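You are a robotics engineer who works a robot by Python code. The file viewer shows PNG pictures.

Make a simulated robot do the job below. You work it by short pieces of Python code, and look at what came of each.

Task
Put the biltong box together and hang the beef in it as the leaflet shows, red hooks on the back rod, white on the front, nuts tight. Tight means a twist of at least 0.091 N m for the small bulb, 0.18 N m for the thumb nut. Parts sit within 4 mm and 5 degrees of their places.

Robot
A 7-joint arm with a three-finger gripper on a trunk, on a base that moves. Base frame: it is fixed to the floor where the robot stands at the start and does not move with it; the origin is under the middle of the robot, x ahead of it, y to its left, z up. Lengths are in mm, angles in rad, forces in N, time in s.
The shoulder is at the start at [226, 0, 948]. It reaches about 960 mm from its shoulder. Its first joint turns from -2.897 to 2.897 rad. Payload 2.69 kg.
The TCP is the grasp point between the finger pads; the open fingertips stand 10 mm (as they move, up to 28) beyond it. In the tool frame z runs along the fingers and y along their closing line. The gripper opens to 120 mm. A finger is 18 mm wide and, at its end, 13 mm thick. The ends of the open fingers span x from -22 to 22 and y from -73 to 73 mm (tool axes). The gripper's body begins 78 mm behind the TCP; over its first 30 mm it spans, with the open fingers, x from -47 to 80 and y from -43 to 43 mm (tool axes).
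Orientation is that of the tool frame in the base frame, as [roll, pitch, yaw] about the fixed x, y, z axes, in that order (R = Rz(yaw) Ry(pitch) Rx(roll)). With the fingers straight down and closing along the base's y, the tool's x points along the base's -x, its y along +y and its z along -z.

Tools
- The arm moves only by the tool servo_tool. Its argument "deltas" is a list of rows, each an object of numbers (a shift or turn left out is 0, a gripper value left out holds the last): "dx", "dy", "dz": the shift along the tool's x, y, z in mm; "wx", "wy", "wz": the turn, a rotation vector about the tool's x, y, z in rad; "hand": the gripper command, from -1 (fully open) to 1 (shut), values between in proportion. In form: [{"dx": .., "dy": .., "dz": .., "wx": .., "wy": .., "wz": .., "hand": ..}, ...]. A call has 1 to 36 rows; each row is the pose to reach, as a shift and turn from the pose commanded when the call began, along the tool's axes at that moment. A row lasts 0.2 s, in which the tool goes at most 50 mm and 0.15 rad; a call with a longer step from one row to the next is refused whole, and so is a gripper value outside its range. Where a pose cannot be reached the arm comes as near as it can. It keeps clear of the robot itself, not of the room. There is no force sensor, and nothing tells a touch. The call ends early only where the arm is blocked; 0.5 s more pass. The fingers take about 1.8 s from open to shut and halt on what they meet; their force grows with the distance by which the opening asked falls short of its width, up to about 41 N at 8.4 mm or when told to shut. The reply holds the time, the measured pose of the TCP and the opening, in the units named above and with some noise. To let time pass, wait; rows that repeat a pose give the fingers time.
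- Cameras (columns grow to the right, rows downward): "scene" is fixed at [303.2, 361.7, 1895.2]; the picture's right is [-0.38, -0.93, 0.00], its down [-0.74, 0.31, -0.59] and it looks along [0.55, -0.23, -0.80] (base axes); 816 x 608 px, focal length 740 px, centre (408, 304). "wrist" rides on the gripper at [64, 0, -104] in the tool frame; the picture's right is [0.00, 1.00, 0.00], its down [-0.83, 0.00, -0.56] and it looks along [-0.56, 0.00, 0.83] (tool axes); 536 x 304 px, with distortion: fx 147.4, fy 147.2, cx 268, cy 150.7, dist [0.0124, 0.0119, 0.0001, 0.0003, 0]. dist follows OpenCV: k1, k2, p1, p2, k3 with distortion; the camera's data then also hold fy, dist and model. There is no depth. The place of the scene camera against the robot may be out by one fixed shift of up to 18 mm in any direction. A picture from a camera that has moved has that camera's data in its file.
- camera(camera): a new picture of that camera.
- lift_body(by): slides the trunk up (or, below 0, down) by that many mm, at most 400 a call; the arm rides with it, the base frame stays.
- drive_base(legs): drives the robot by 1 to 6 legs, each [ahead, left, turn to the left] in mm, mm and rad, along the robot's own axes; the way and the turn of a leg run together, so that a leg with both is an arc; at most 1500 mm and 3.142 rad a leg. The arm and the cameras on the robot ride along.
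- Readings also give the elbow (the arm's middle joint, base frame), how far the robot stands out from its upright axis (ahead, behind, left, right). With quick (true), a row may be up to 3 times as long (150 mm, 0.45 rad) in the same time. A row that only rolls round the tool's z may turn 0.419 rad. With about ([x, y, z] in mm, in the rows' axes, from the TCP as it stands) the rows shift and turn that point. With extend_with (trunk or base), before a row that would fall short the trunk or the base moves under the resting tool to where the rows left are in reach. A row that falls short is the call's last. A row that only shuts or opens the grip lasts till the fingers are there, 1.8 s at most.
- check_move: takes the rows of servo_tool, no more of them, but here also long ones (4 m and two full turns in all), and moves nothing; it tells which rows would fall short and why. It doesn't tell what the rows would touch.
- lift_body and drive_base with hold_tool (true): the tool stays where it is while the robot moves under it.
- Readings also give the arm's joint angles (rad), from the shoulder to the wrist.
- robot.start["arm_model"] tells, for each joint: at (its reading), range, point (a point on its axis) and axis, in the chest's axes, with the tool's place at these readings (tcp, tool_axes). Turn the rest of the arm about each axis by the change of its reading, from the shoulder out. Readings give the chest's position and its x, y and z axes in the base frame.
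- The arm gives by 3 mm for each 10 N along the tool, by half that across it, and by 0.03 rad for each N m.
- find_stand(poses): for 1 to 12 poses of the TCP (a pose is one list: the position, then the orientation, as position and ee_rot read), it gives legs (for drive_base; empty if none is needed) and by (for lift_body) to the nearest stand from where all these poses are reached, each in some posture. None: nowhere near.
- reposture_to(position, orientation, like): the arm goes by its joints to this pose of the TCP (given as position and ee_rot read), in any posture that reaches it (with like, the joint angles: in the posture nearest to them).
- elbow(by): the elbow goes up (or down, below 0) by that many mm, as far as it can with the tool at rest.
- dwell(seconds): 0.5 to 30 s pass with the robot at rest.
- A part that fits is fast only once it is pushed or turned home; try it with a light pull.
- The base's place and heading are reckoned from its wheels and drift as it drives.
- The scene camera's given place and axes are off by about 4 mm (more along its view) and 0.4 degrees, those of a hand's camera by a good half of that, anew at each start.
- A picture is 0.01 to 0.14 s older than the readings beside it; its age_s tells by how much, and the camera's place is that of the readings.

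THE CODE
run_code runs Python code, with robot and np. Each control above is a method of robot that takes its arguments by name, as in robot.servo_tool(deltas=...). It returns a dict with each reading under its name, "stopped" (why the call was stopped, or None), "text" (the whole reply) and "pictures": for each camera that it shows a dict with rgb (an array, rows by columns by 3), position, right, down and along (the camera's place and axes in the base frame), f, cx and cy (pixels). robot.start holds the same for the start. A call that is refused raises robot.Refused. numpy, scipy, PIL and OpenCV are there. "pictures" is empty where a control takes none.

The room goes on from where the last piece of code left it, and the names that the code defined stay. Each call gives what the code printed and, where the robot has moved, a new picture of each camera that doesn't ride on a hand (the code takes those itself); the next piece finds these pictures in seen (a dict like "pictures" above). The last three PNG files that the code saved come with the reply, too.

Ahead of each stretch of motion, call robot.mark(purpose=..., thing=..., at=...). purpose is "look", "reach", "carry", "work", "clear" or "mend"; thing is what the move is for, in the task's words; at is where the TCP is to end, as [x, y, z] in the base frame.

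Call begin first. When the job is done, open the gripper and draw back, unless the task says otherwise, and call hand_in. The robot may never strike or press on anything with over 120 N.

Request:
begin()

```text
The code runs in /workdir/runs/start0.
time_s: 0.0
position: [445.3, -169.6, 1056.8]
ee_rot: [3.141, -0.002, 3.141]
grip_width: 119.9
joint angles: [-0.527, 1.984, 0.752, 2.023, 0.764, 2.011, 1.274]
elbow: [512.5, 138.8, 1115.4]
trunk travel left (down, up): [-525.0, 88.0]
robot x, y, heading: [-0.7, -1.3, 0.002]
stands out: [589.0, 306.0, 306.0, 306.0]
chest position: [126.5, -0.1, 948.6]
chest axes: [[1.0, 0.0, 0.0], [0.0, 1.0, 0.0], [0.0, 0.0, 1.0]]
at 0 s; pictures: scene
```

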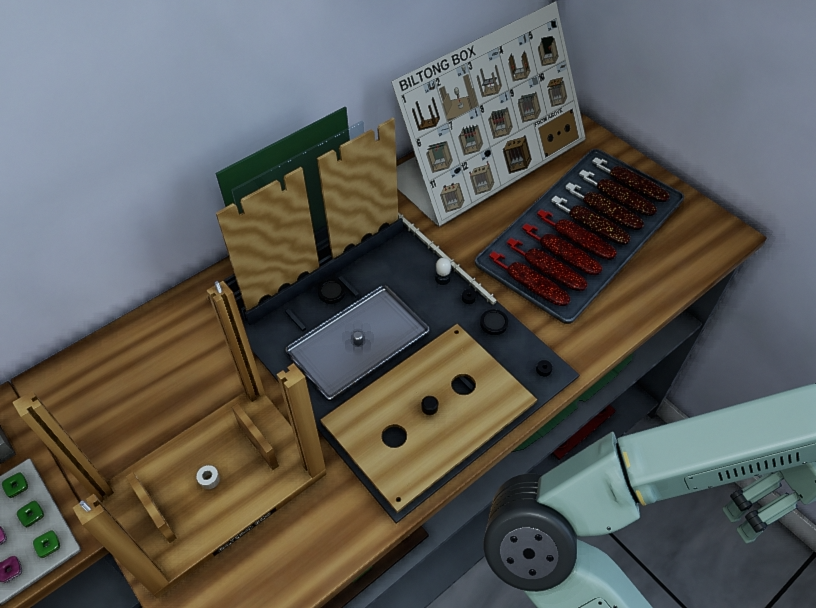

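```python
import json, numpy as np, cv2
from PIL import Image
print({k:(v if k not in('pictures',) else list(v.keys())) for k,v in robot.start.items()})
p=robot.start['pictures']['scene']
print({k:v for k,v in p.items() if k!='rgb'})
im=Image.fromarray(p['rgb'])
im.crop((380,0,600,230)).resize((1320,1380),Image.BICUBIC).save('leaf.png')
im.crop((200,90,600,530)).resize((1400,1540),Image.BICUBIC).save('parts.png')
im.crop((0,260,350,608)).resize((1400,1392),Image.BICUBIC).save('frame.png')
```

```text
{'stopped': None, 'text': 'time_s: 0.0\nposition: [445.3, -169.6, 1056.8]\nee_rot: [3.141, -0.002, 3.141]\ngrip_width: 119.9\njoint angles: [-0.527, 1.984, 0.752, 2.023, 0.764, 2.011, 1.274]\nelbow: [512.5, 138.8, 1115.4]\ntrunk travel left (down, up): [-525.0, 88.0]\nrobot x, y, heading: [-0.7, -1.3, 0.002]\nstands out: [589.0, 306.0, 306.0, 306.0]\nchest position: [126.5, -0.1, 948.6]\nchest axes: [[1.0, 0.0, 0.0], [0.0, 1.0, 0.0], [0.0, 0.0, 1.0]]', 'time_s': 0.0, 'position': [445.3, -169.6, 1056.8], 'ee_rot': [3.141, -0.002, 3.141], 'grip_width': 119.9, 'joint angles': [-0.527, 1.984, 0.752, 2.023, 0.764, 2.011, 1.274], 'elbow': [512.5, 138.8, 1115.4], 'trunk travel left (down, up)': [-525.0, 88.0], 'robot x, y, heading': [-0.7, -1.3, 0.002], 'stands out': [589.0, 306.0, 306.0, 306.0], 'chest position': [126.5, -0.1, 948.6], 'chest axes': [[1.0, 0.0, 0.0], [0.0, 1.0, 0.0], [0.0, 0.0, 1.0]], 'pictures': ['scene', 'wrist'], 'arm_model': {'at': [-0.52709, 1.98426, 0.75241, 2.02319, 0.76376, 2.00992, 1.27426], 'range': [[-2.86234, 2.86234], [-1.15192, 2.16421], [-2.56563, 2.56563], [0.03491, 2.56563], [-2.86234, 2.86234], [-2.00713, 2.00713], [-3.00197, 3.00197]], 'point': [[100.0, 0.0, 100.0], [100.0, 0.0, 0.0], [185.5, 49.7, 43.4], [388.1, 139.8, 168.2], [384.1, 43.3, 240.3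], [319.2, -168.5, 344.5], [319.3, -168.5, 274.5]], 'axis': [[0.0, 0.0, -1.0], [0.503, -0.8643, 0.0], [0.7915, 0.4606, 0.4018], [0.6045, -0.4929, -0.6258], [-0.2649, -0.8653, 0.4256], [0.9562, -0.2927, 0.0002], [0.0, -0.0005, -1.0]], 'slides': [False, False, False, False, False, False, False], 'tcp': [319.3, -168.6, 109.1], 'tool_axes': [[-1.0, 0.0005, 0.0], [0.0005, 1.0, -0.0005], [0.0, -0.0005, -1.0]]}}
{'position': array([ 303.2,  361.7, 1895.2]), 'right': array([-0.3794, -0.9252,  0.    ]), 'down': array([-0.7445,  0.3053, -0.5938]), 'along': array([ 0.5494, -0.2253, -0.8046]), 'f': 740.3, 'cx': 408.0, 'cy': 304.0, 'age_s': 0.068}
at 0 s; pictures: leaf.png, parts.png, frame.png
```

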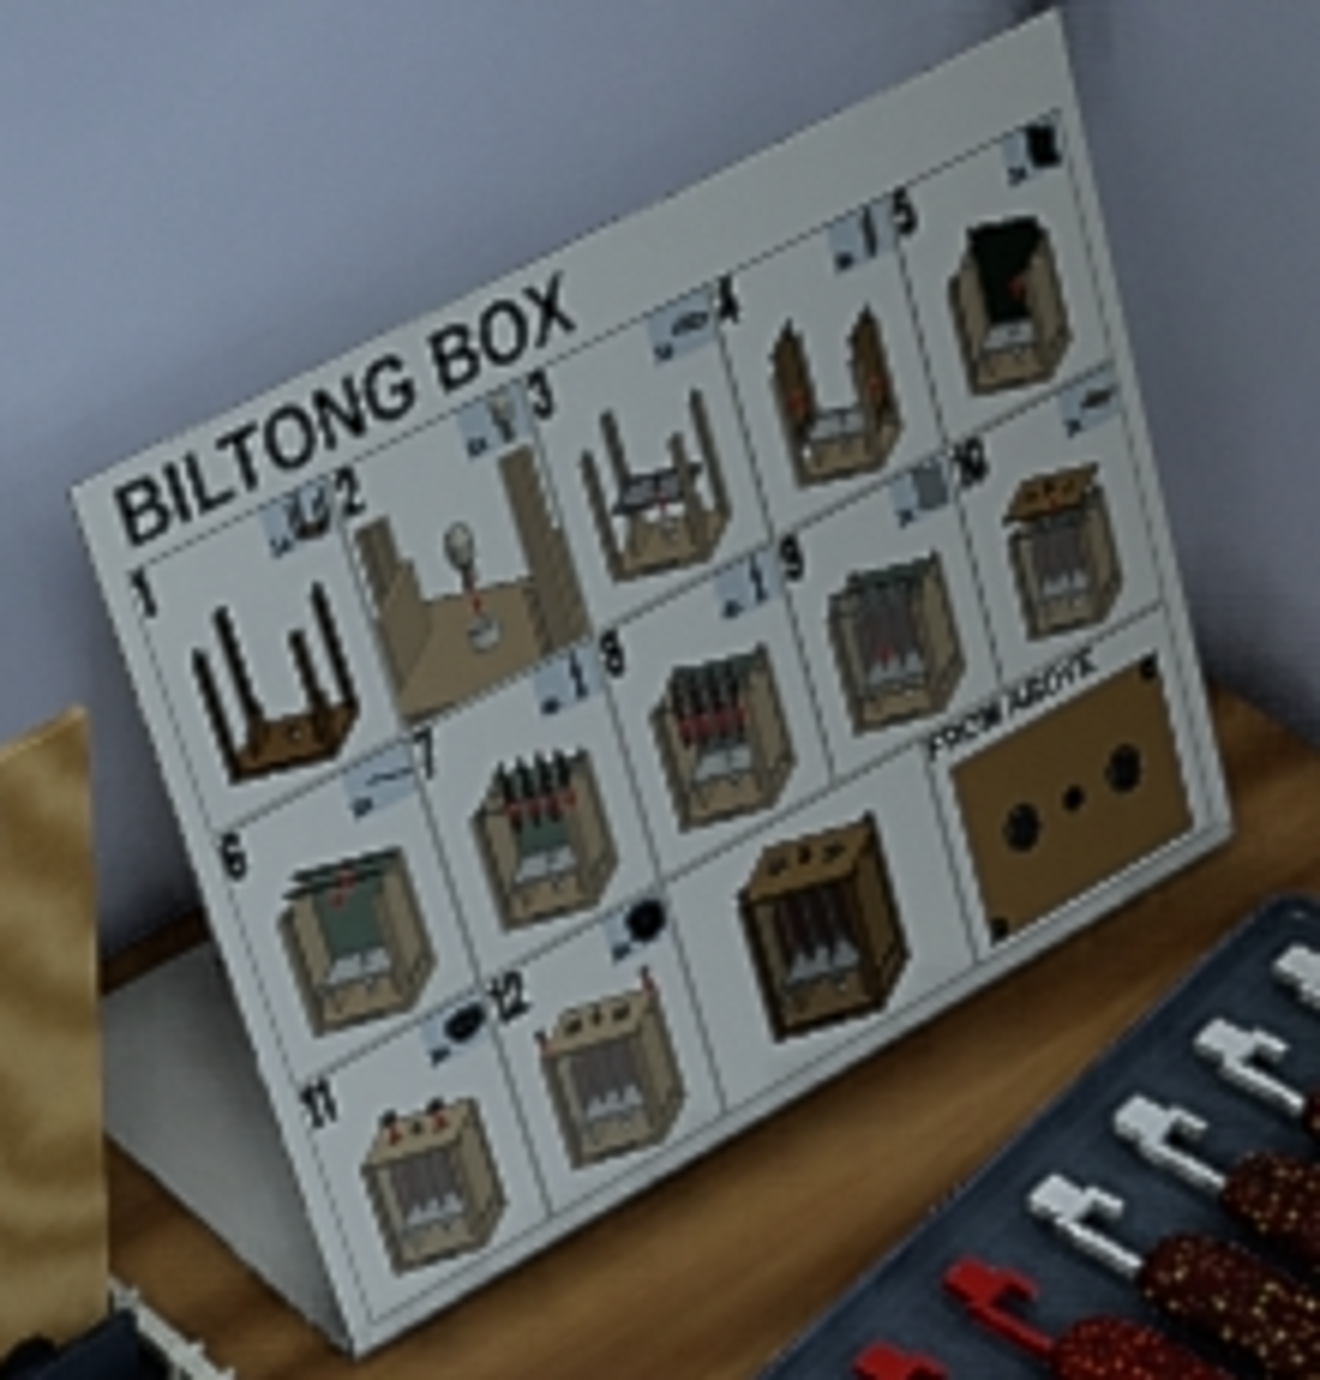

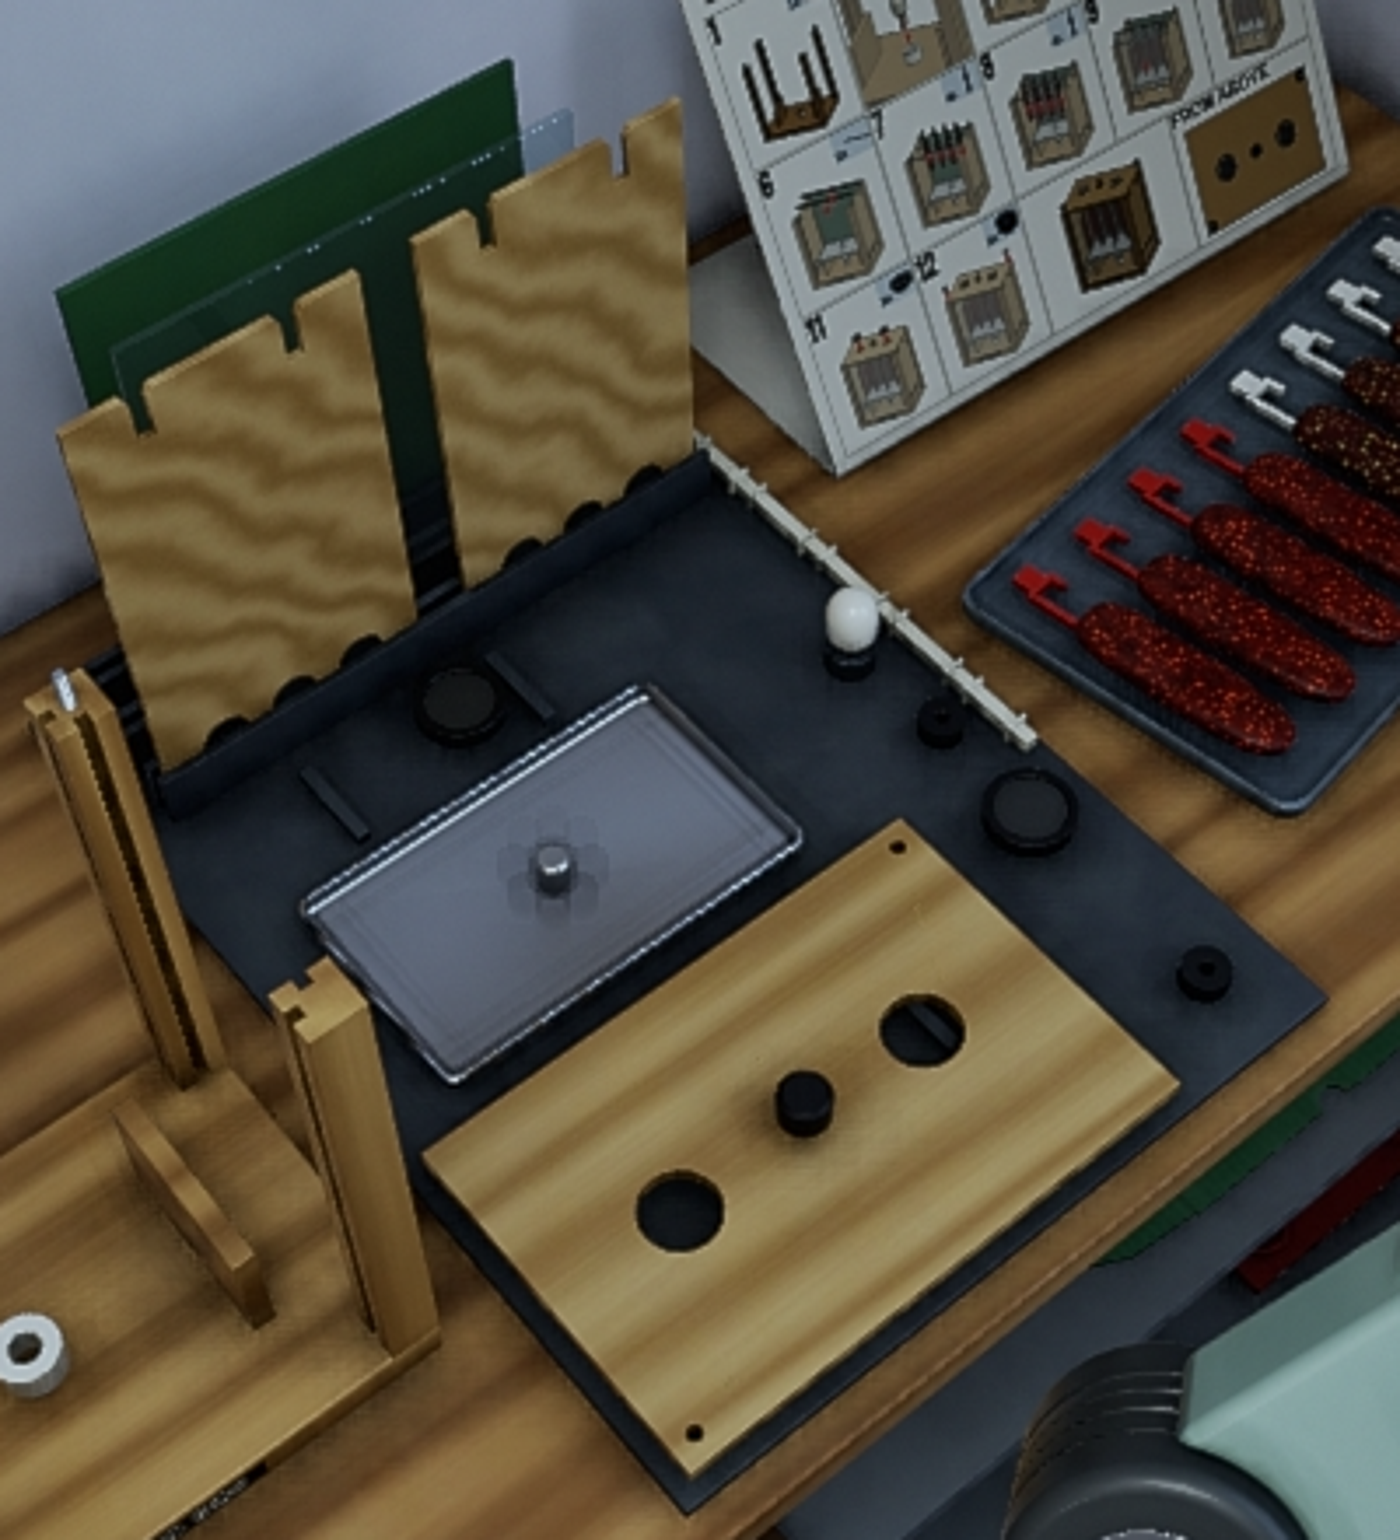

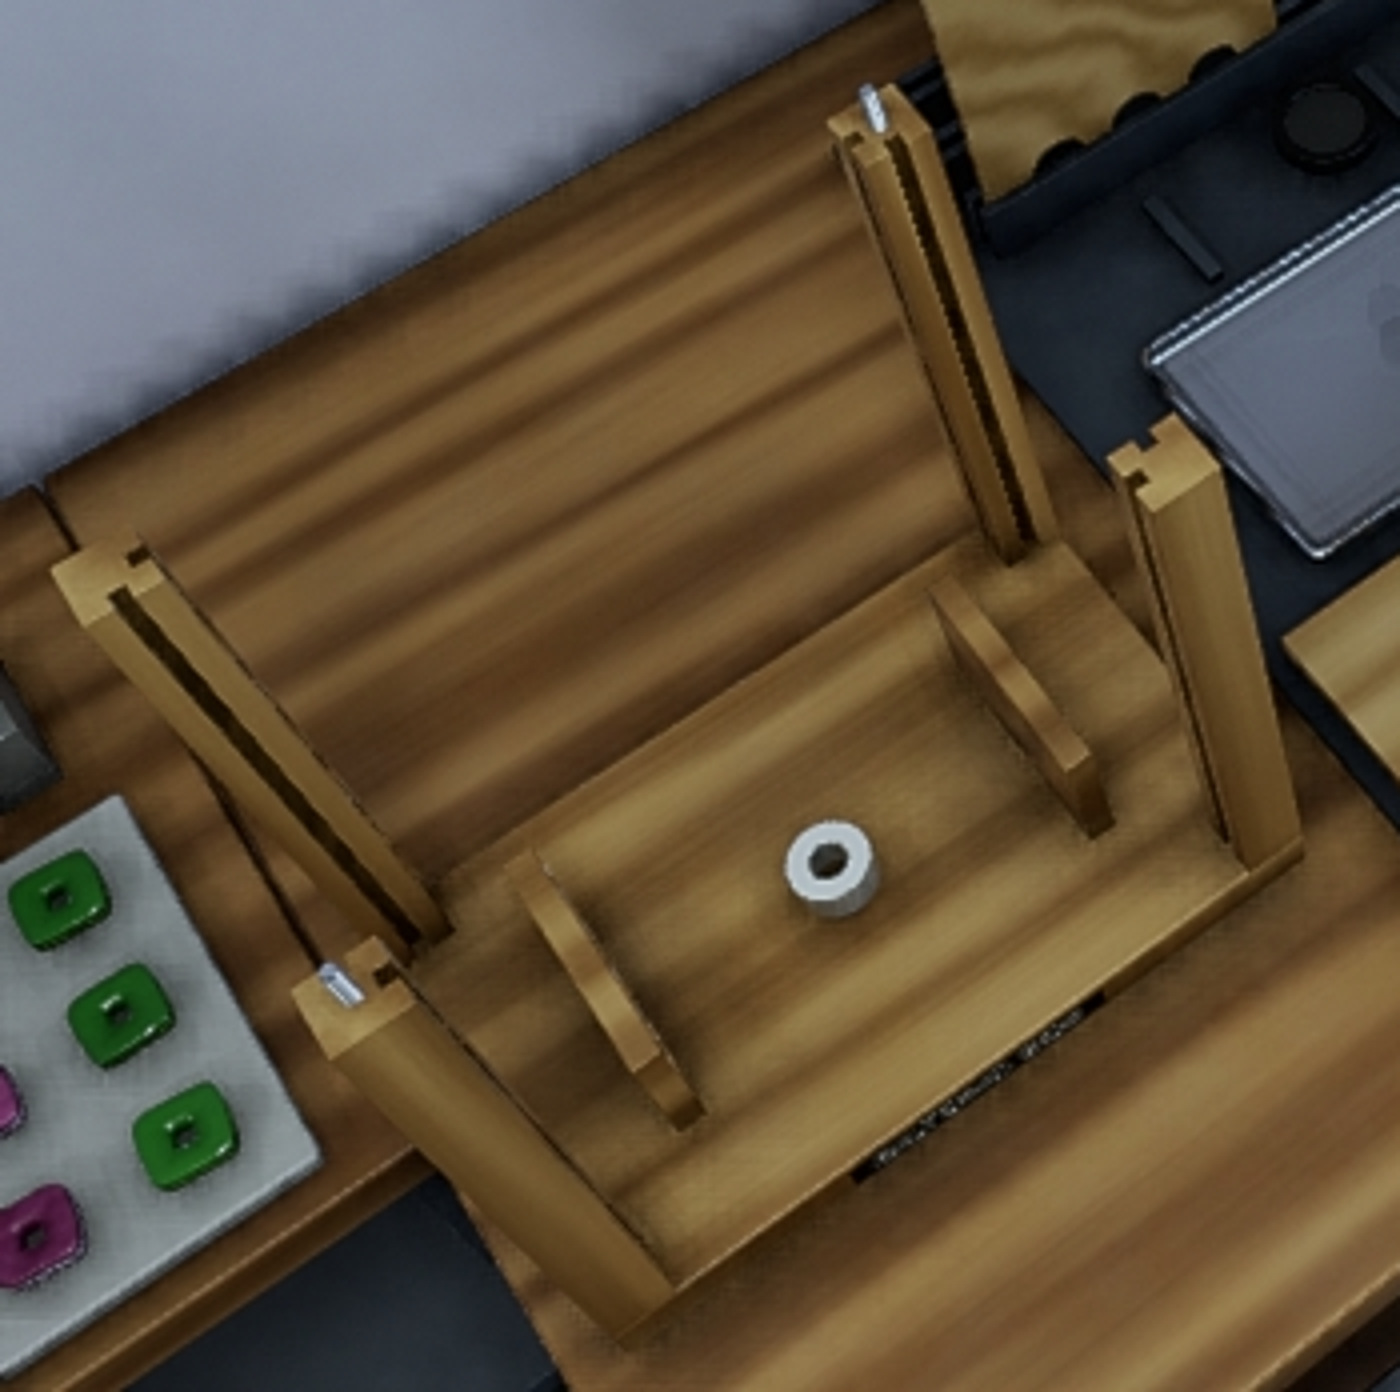

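```python
def grab(cam,n=1):
    ps=[robot.camera(camera=cam)['pictures'][cam] for _ in range(n)]
    p=dict(ps[-1]); p['rgb']=np.mean([q['rgb'].astype(np.float32) for q in ps],0)
    return p
S0=grab('scene',12)
def crop(p,box,s,name,gain=1.0,gamma=1.0):
    a=np.clip(p['rgb']*gain,0,255) if isinstance(p,dict) else np.clip(p*gain,0,255)
    a=(255*(a/255.)**gamma).astype(np.uint8)
    im=Image.fromarray(a).crop(box)
    im.resize((int((box[2]-box[0])*s),int((box[3]-box[1])*s)),Image.LANCZOS).save(name)
crop(S0,(380,200,520,345),10,'a.png',1.3,0.8)
crop(S0,(460,140,700,330),6,'b.png',1.3,0.8)
W0=grab('wrist',2)
print({k:v for k,v in W0.items() if k!='rgb'})
crop(W0,(0,0,536,304),2.5,'c.png')
```

```text
{'position': array([ 380.6, -168.9, 1159.9]), 'right': array([-0.0058,  1.    ,  0.0014]), 'down': array([0.8315, 0.0041, 0.5555]), 'along': array([ 0.5555,  0.0044, -0.8315]), 'f': 147.4, 'cx': 268.0, 'cy': 150.7, 'fy': 147.2, 'dist': array([0.0124, 0.0119, 0.0001, 0.0003, 0.    ]), 'model': 'radial', 'age_s': 0.025}
at 0 s; pictures: a.png, b.png, c.png
```

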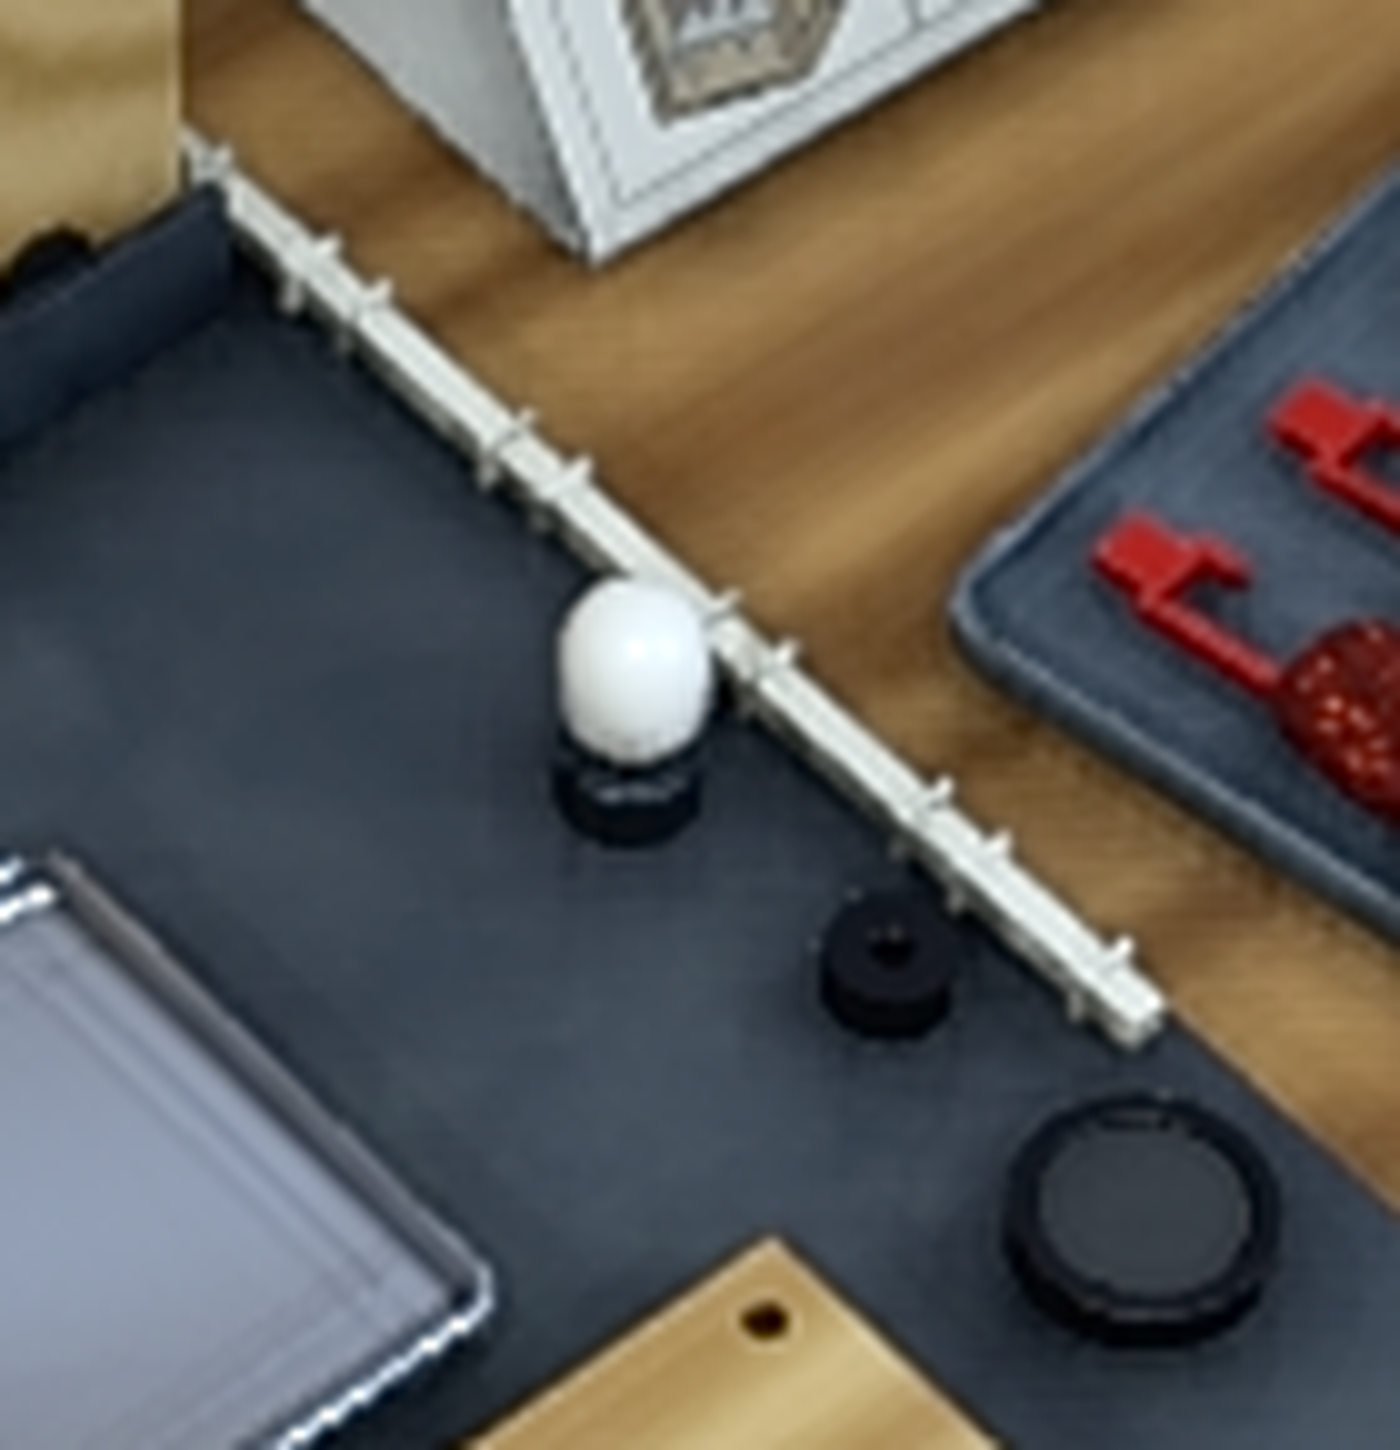

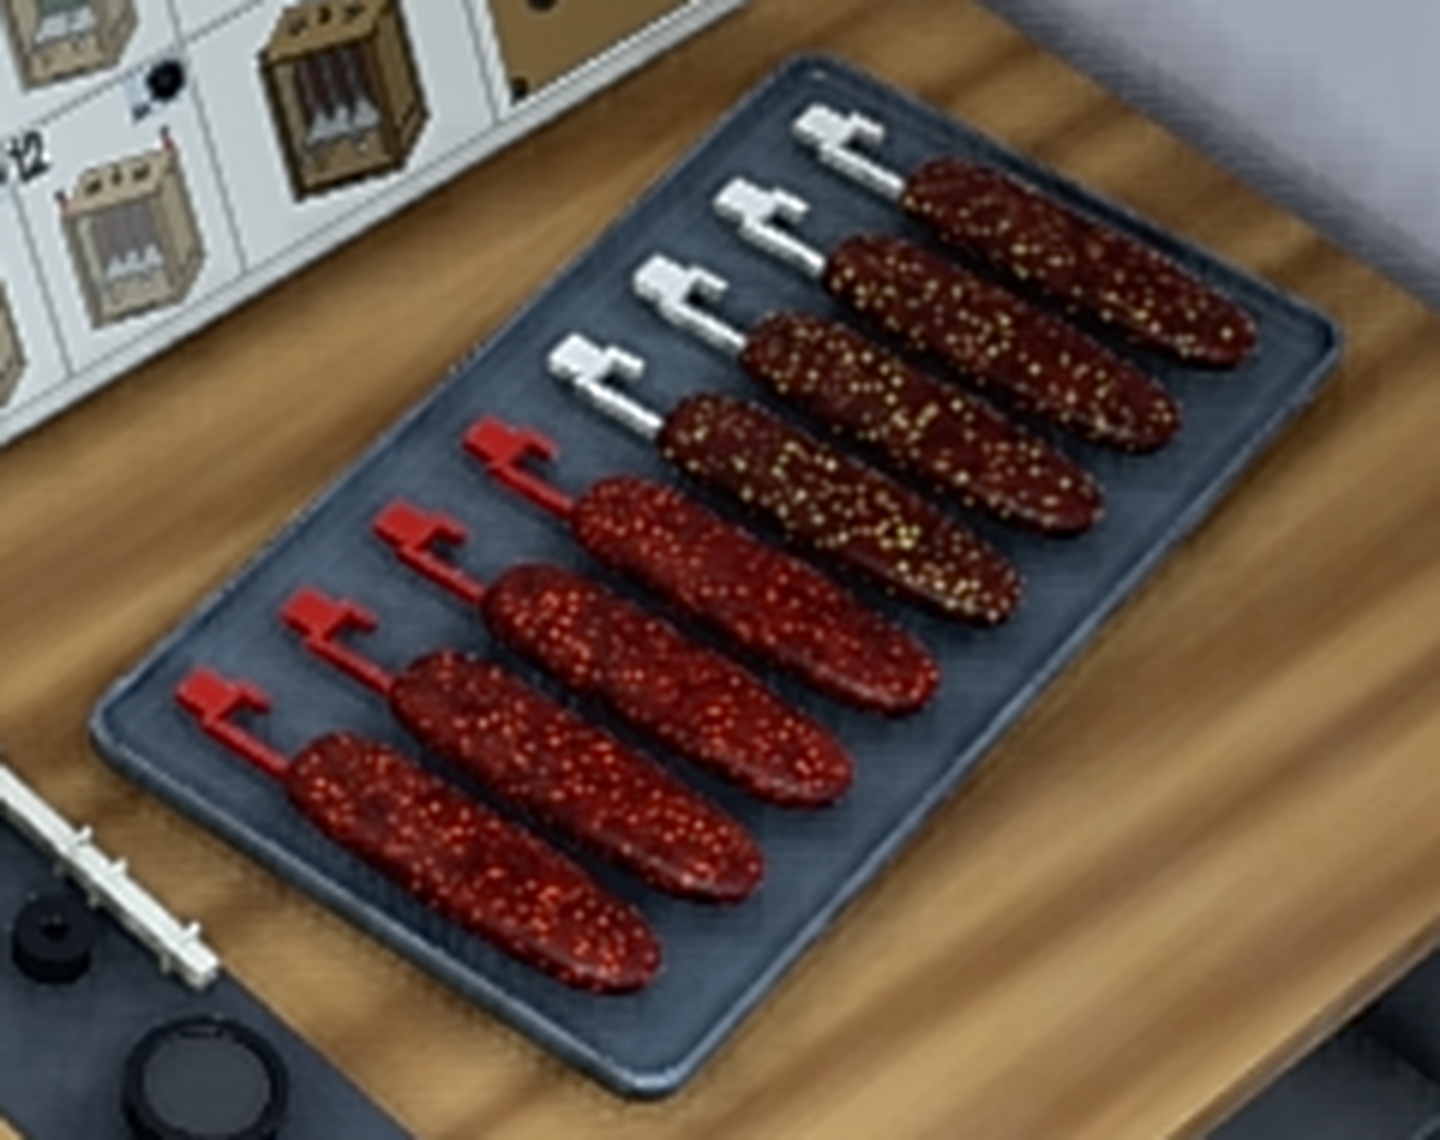

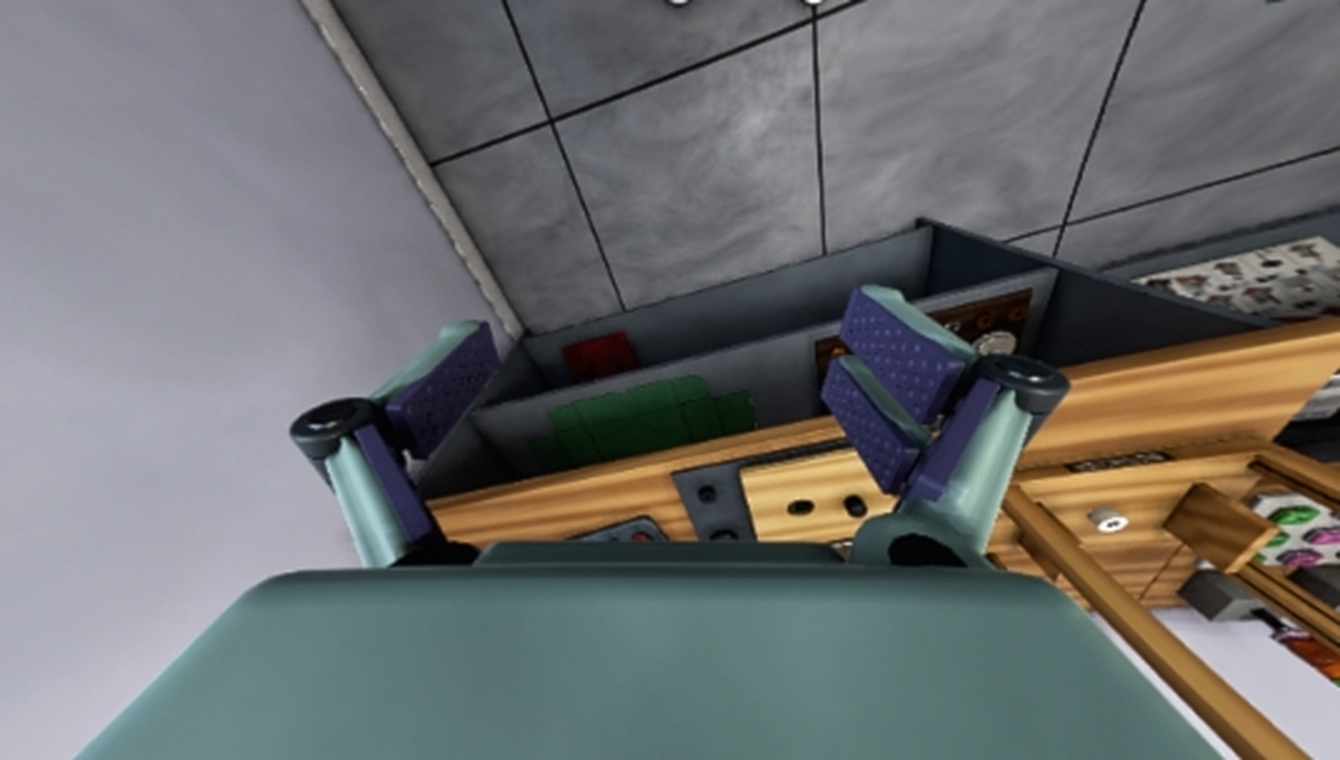

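```python
from scipy.spatial.transform import Rotation as Rot
np.set_printoptions(precision=2,suppress=True,linewidth=160)
def camR(p): 
    R=np.array([p['right'],p['down'],p['along']],float).T
    u,s,vt=np.linalg.svd(R); return u@vt
def K_(p): return np.array([[p['f'],0,p['cx']],[0,p.get('fy',p['f']),p['cy']],[0,0,1.]])
def ray(p,uv):
    uv=np.array(uv,float).reshape(-1,1,2)
    n=cv2.undistortPointsIter(uv,K_(p),np.array(p.get('dist',np.zeros(5)),float),None,None,(3,50,1e-9)).reshape(-1,2)
    d=np.c_[n,np.ones(len(n))]@camR(p).T
    d/=np.linalg.norm(d,axis=1)[:,None]
    return d[0] if len(d)==1 else d
def onz(p,uv,z):
    d=ray(p,uv); o=np.array(p['position'],float)
    t=(z-o[2])/d[...,2]
    return o+d*np.asarray(t)[...,None]
def proj(p,X):
    X=np.array(X,float); c=(X.reshape(-1,3)-p['position'])@camR(p)
    x=c[:,0]/c[:,2]; y=c[:,1]/c[:,2]
    k=np.array(p.get('dist',np.zeros(5)),float); r2=x*x+y*y
    f=1+k[0]*r2+k[1]*r2**2+k[4]*r2**3
    xd=x*f+2*k[2]*x*y+k[3]*(r2+2*x*x); yd=y*f+k[2]*(r2+2*y*y)+2*k[3]*x*y
    o=np.c_[p['f']*xd+p['cx'],p.get('fy',p['f'])*yd+p['cy']]
    return o[0] if X.ndim==1 else o
def tri(obs):
    A=np.zeros((3,3));b=np.zeros(3)
    for p,uv in obs:
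        d=ray(p,uv); M=np.eye(3)-np.outer(d,d); A+=M; b+=M@p['position']
    X=np.linalg.solve(A,b)
    return X,[np.round(proj(p,X)-np.array(uv),1) for p,uv in obs]
print(tri([(S0,(207,475)),(W0,(1110/2.5,521/2.5))]))
print(tri([(S0,(544.5,367.5)),(W0,(708/2.5,494/2.5))]))
print(tri([(S0,(579,375)),(W0,(672/2.5,473/2.5))]))
print(tri([(S0,(537,399.5)),(W0,(739/2.5,469/2.5))]))
crop(S0,(200,90,420,340),6,'a.png',1.6,0.7)
crop(W0,(200,150,536,304),4.5,'c.png')
```

```text
(array([857.58, 471.57, 813.32]), [array([ 0.2, -1.6]), array([ 0.4, -0.6])])
(array([ 834.03, -110.16,  799.38]), [array([-0.4,  1. ]), array([-0.3,  0.4])])
(array([ 804.62, -164.3 ,  785.23]), [array([-0.5,  1. ]), array([-0.4,  0.4])])
(array([783.91, -69.08, 796.48]), [array([-0.5,  1.4]), array([-0.4,  0.6])])
at 0 s; pictures: a.png, c.png
```

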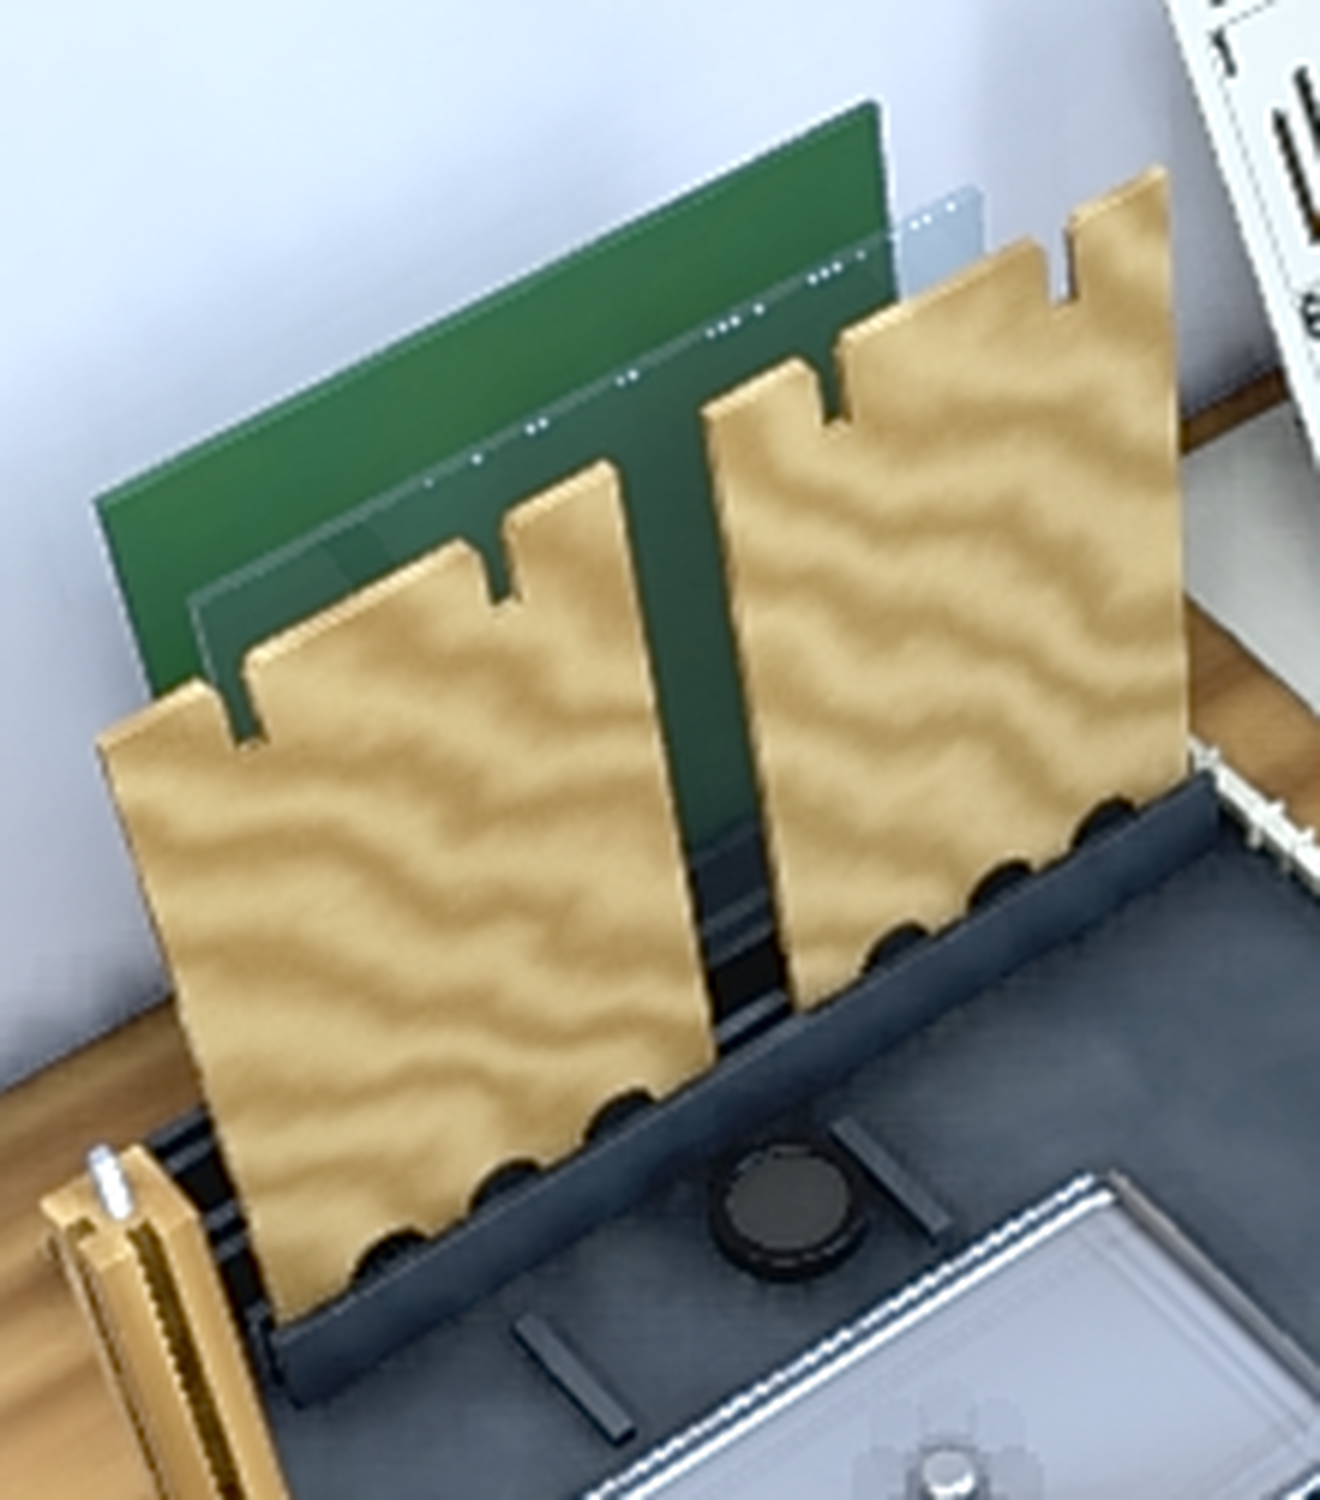

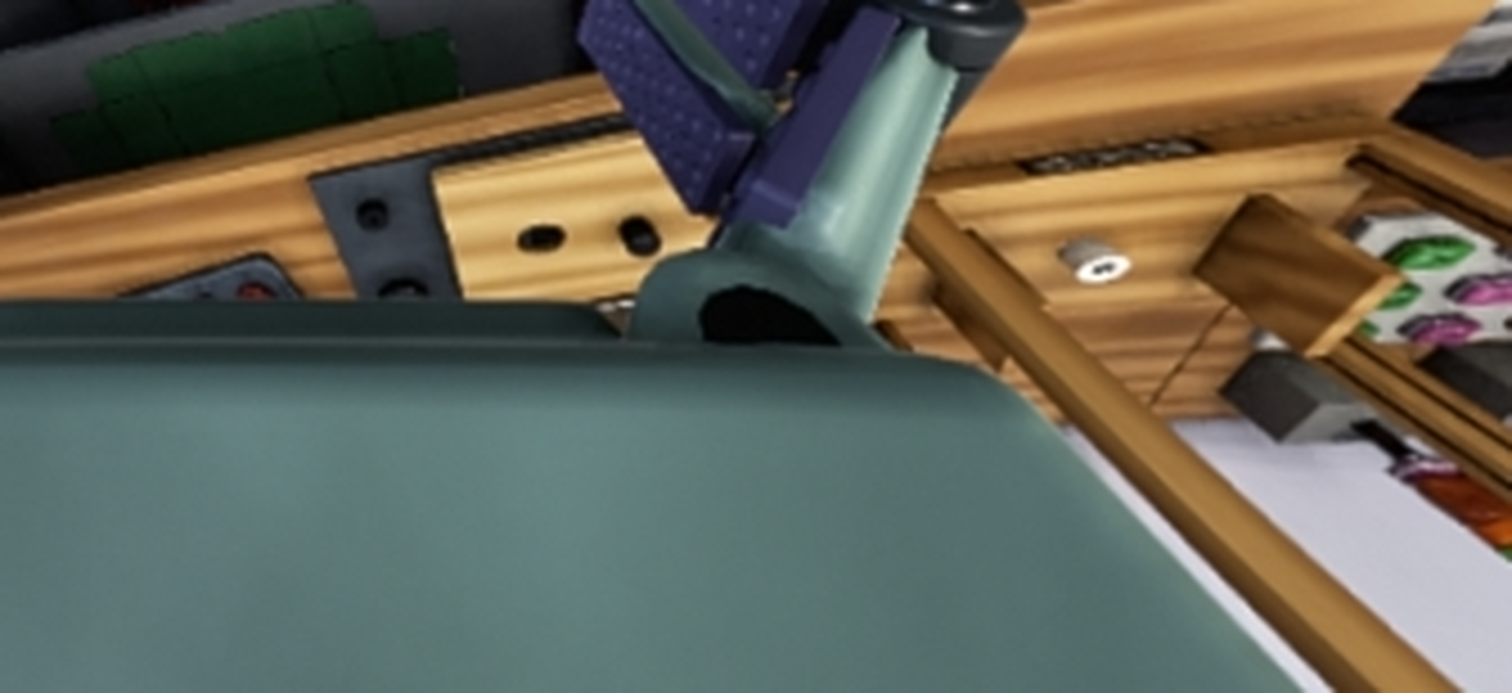

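```python
def ortho(p,c,z,w,h,s,ang=0.,name=None,gain=1.0,gamma=1.0,grid=None):
    # plan view; picture up = direction ang (from base x), right = its right; c centre
    fx=np.array([np.cos(ang),np.sin(ang),0]); ly=np.array([-np.sin(ang),np.cos(ang),0])
    W,H=int(w*s),int(h*s)
    u,v=np.meshgrid(np.arange(W),np.arange(H))
    X=np.array([c[0],c[1],z])+((H/2-v)/s)[...,None]*fx+((W/2-u)/s)[...,None]*ly
    uv=proj(p,X.reshape(-1,3)).reshape(H,W,2).astype(np.float32)
    o=cv2.remap(p['rgb'].astype(np.float32),uv[...,0],uv[...,1],cv2.INTER_CUBIC)
    o=(255*(np.clip(o*gain,0,255)/255)**gamma).astype(np.uint8)
    if name: Image.fromarray(o).save(name)
    return o
o=ortho(S0,(1000,130),783,1400,900,1.1,0,None,1.3,0.8)
for x in range(600,1500,100):
    v=int(900*1.1/2-(x-1000)*1.1); cv2.line(o,(0,v),(2000,v),(255,255,0),1); cv2.putText(o,str(x),(2,v-2),0,0.5,(255,255,0),1)
for y in range(-500,900,100):
    u=int(1400*1.1/2-(y-130)*1.1); cv2.line(o,(u,0),(u,2000),(255,255,0),1); cv2.putText(o,str(y),(u+2,12),0,0.5,(255,255,0),1)
Image.fromarray(o).save('a.png')
```

```text
at 0 s; pictures: a.png
```

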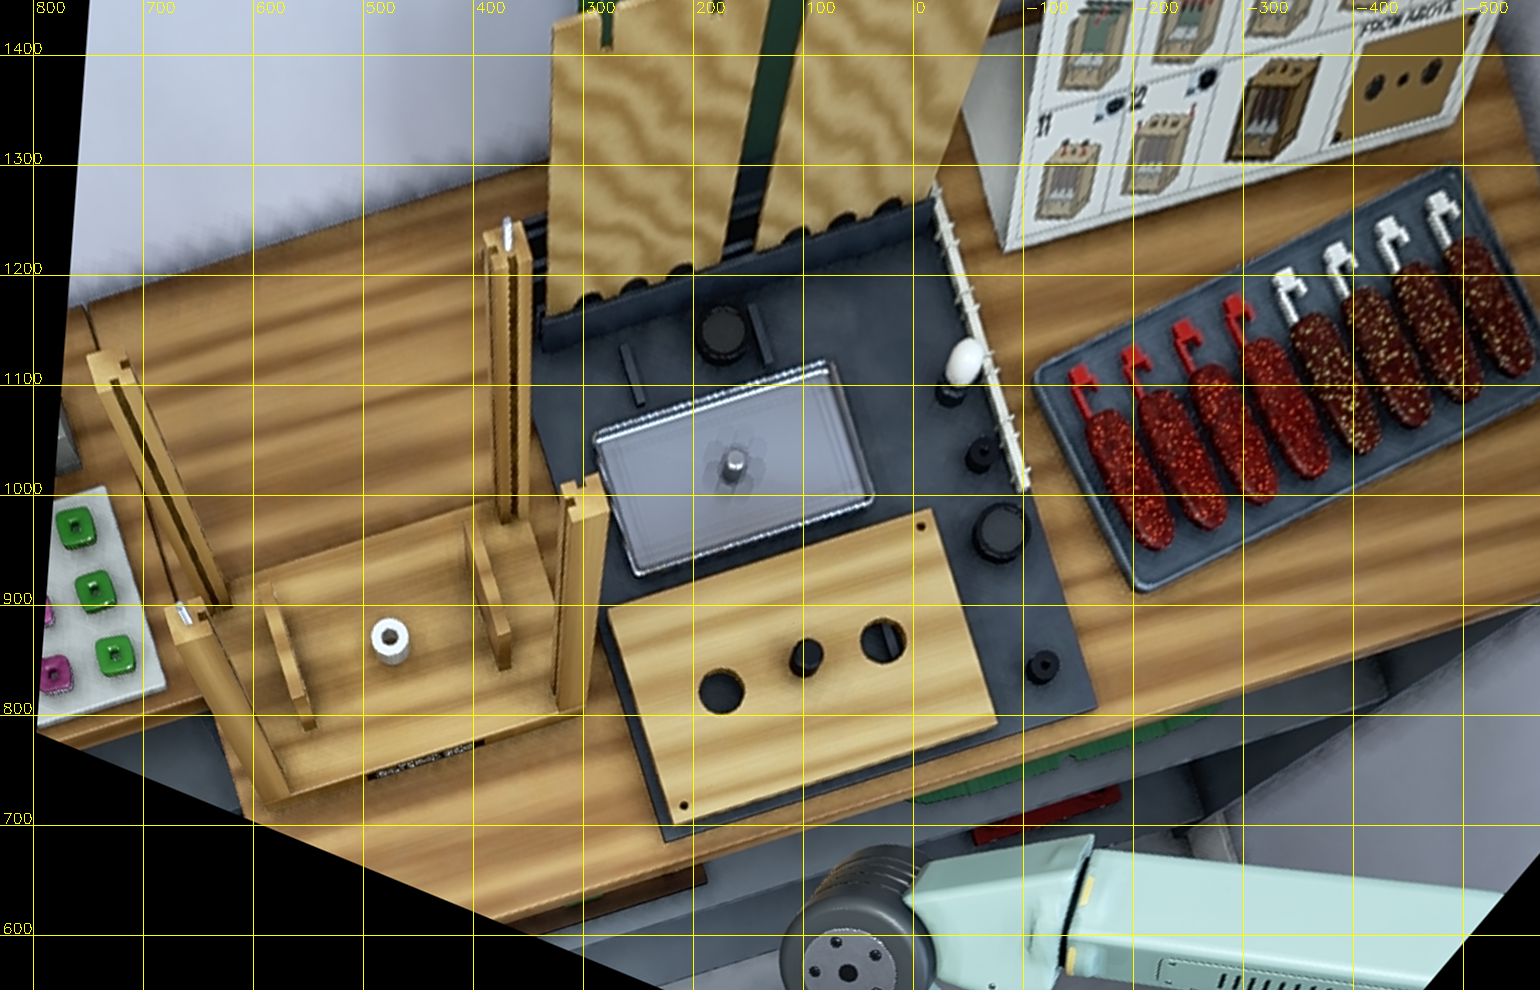

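```python
S1=grab('scene',30)
src=np.float32([[380+70/6,487/6],[380+1058/6,8/6],[380+1232/6,838/6],[380+357/6,1358/6]])-0.5
Wd,Hd=1800,1300
H=cv2.getPerspectiveTransform(src,np.float32([[0,0],[Wd,0],[Wd,Hd],[0,Hd]]))
o=cv2.warpPerspective(S1['rgb'],H,(Wd,Hd),flags=cv2.INTER_LANCZOS4)
o=(255*(np.clip(o*1.7,0,255)/255)**0.9).astype(np.uint8)
Image.fromarray(o).save('a.png')
crop(S1,(440,250,510,320),20,'b.png',1.2,1)
```

```text
at 0 s; pictures: a.png, b.png
```

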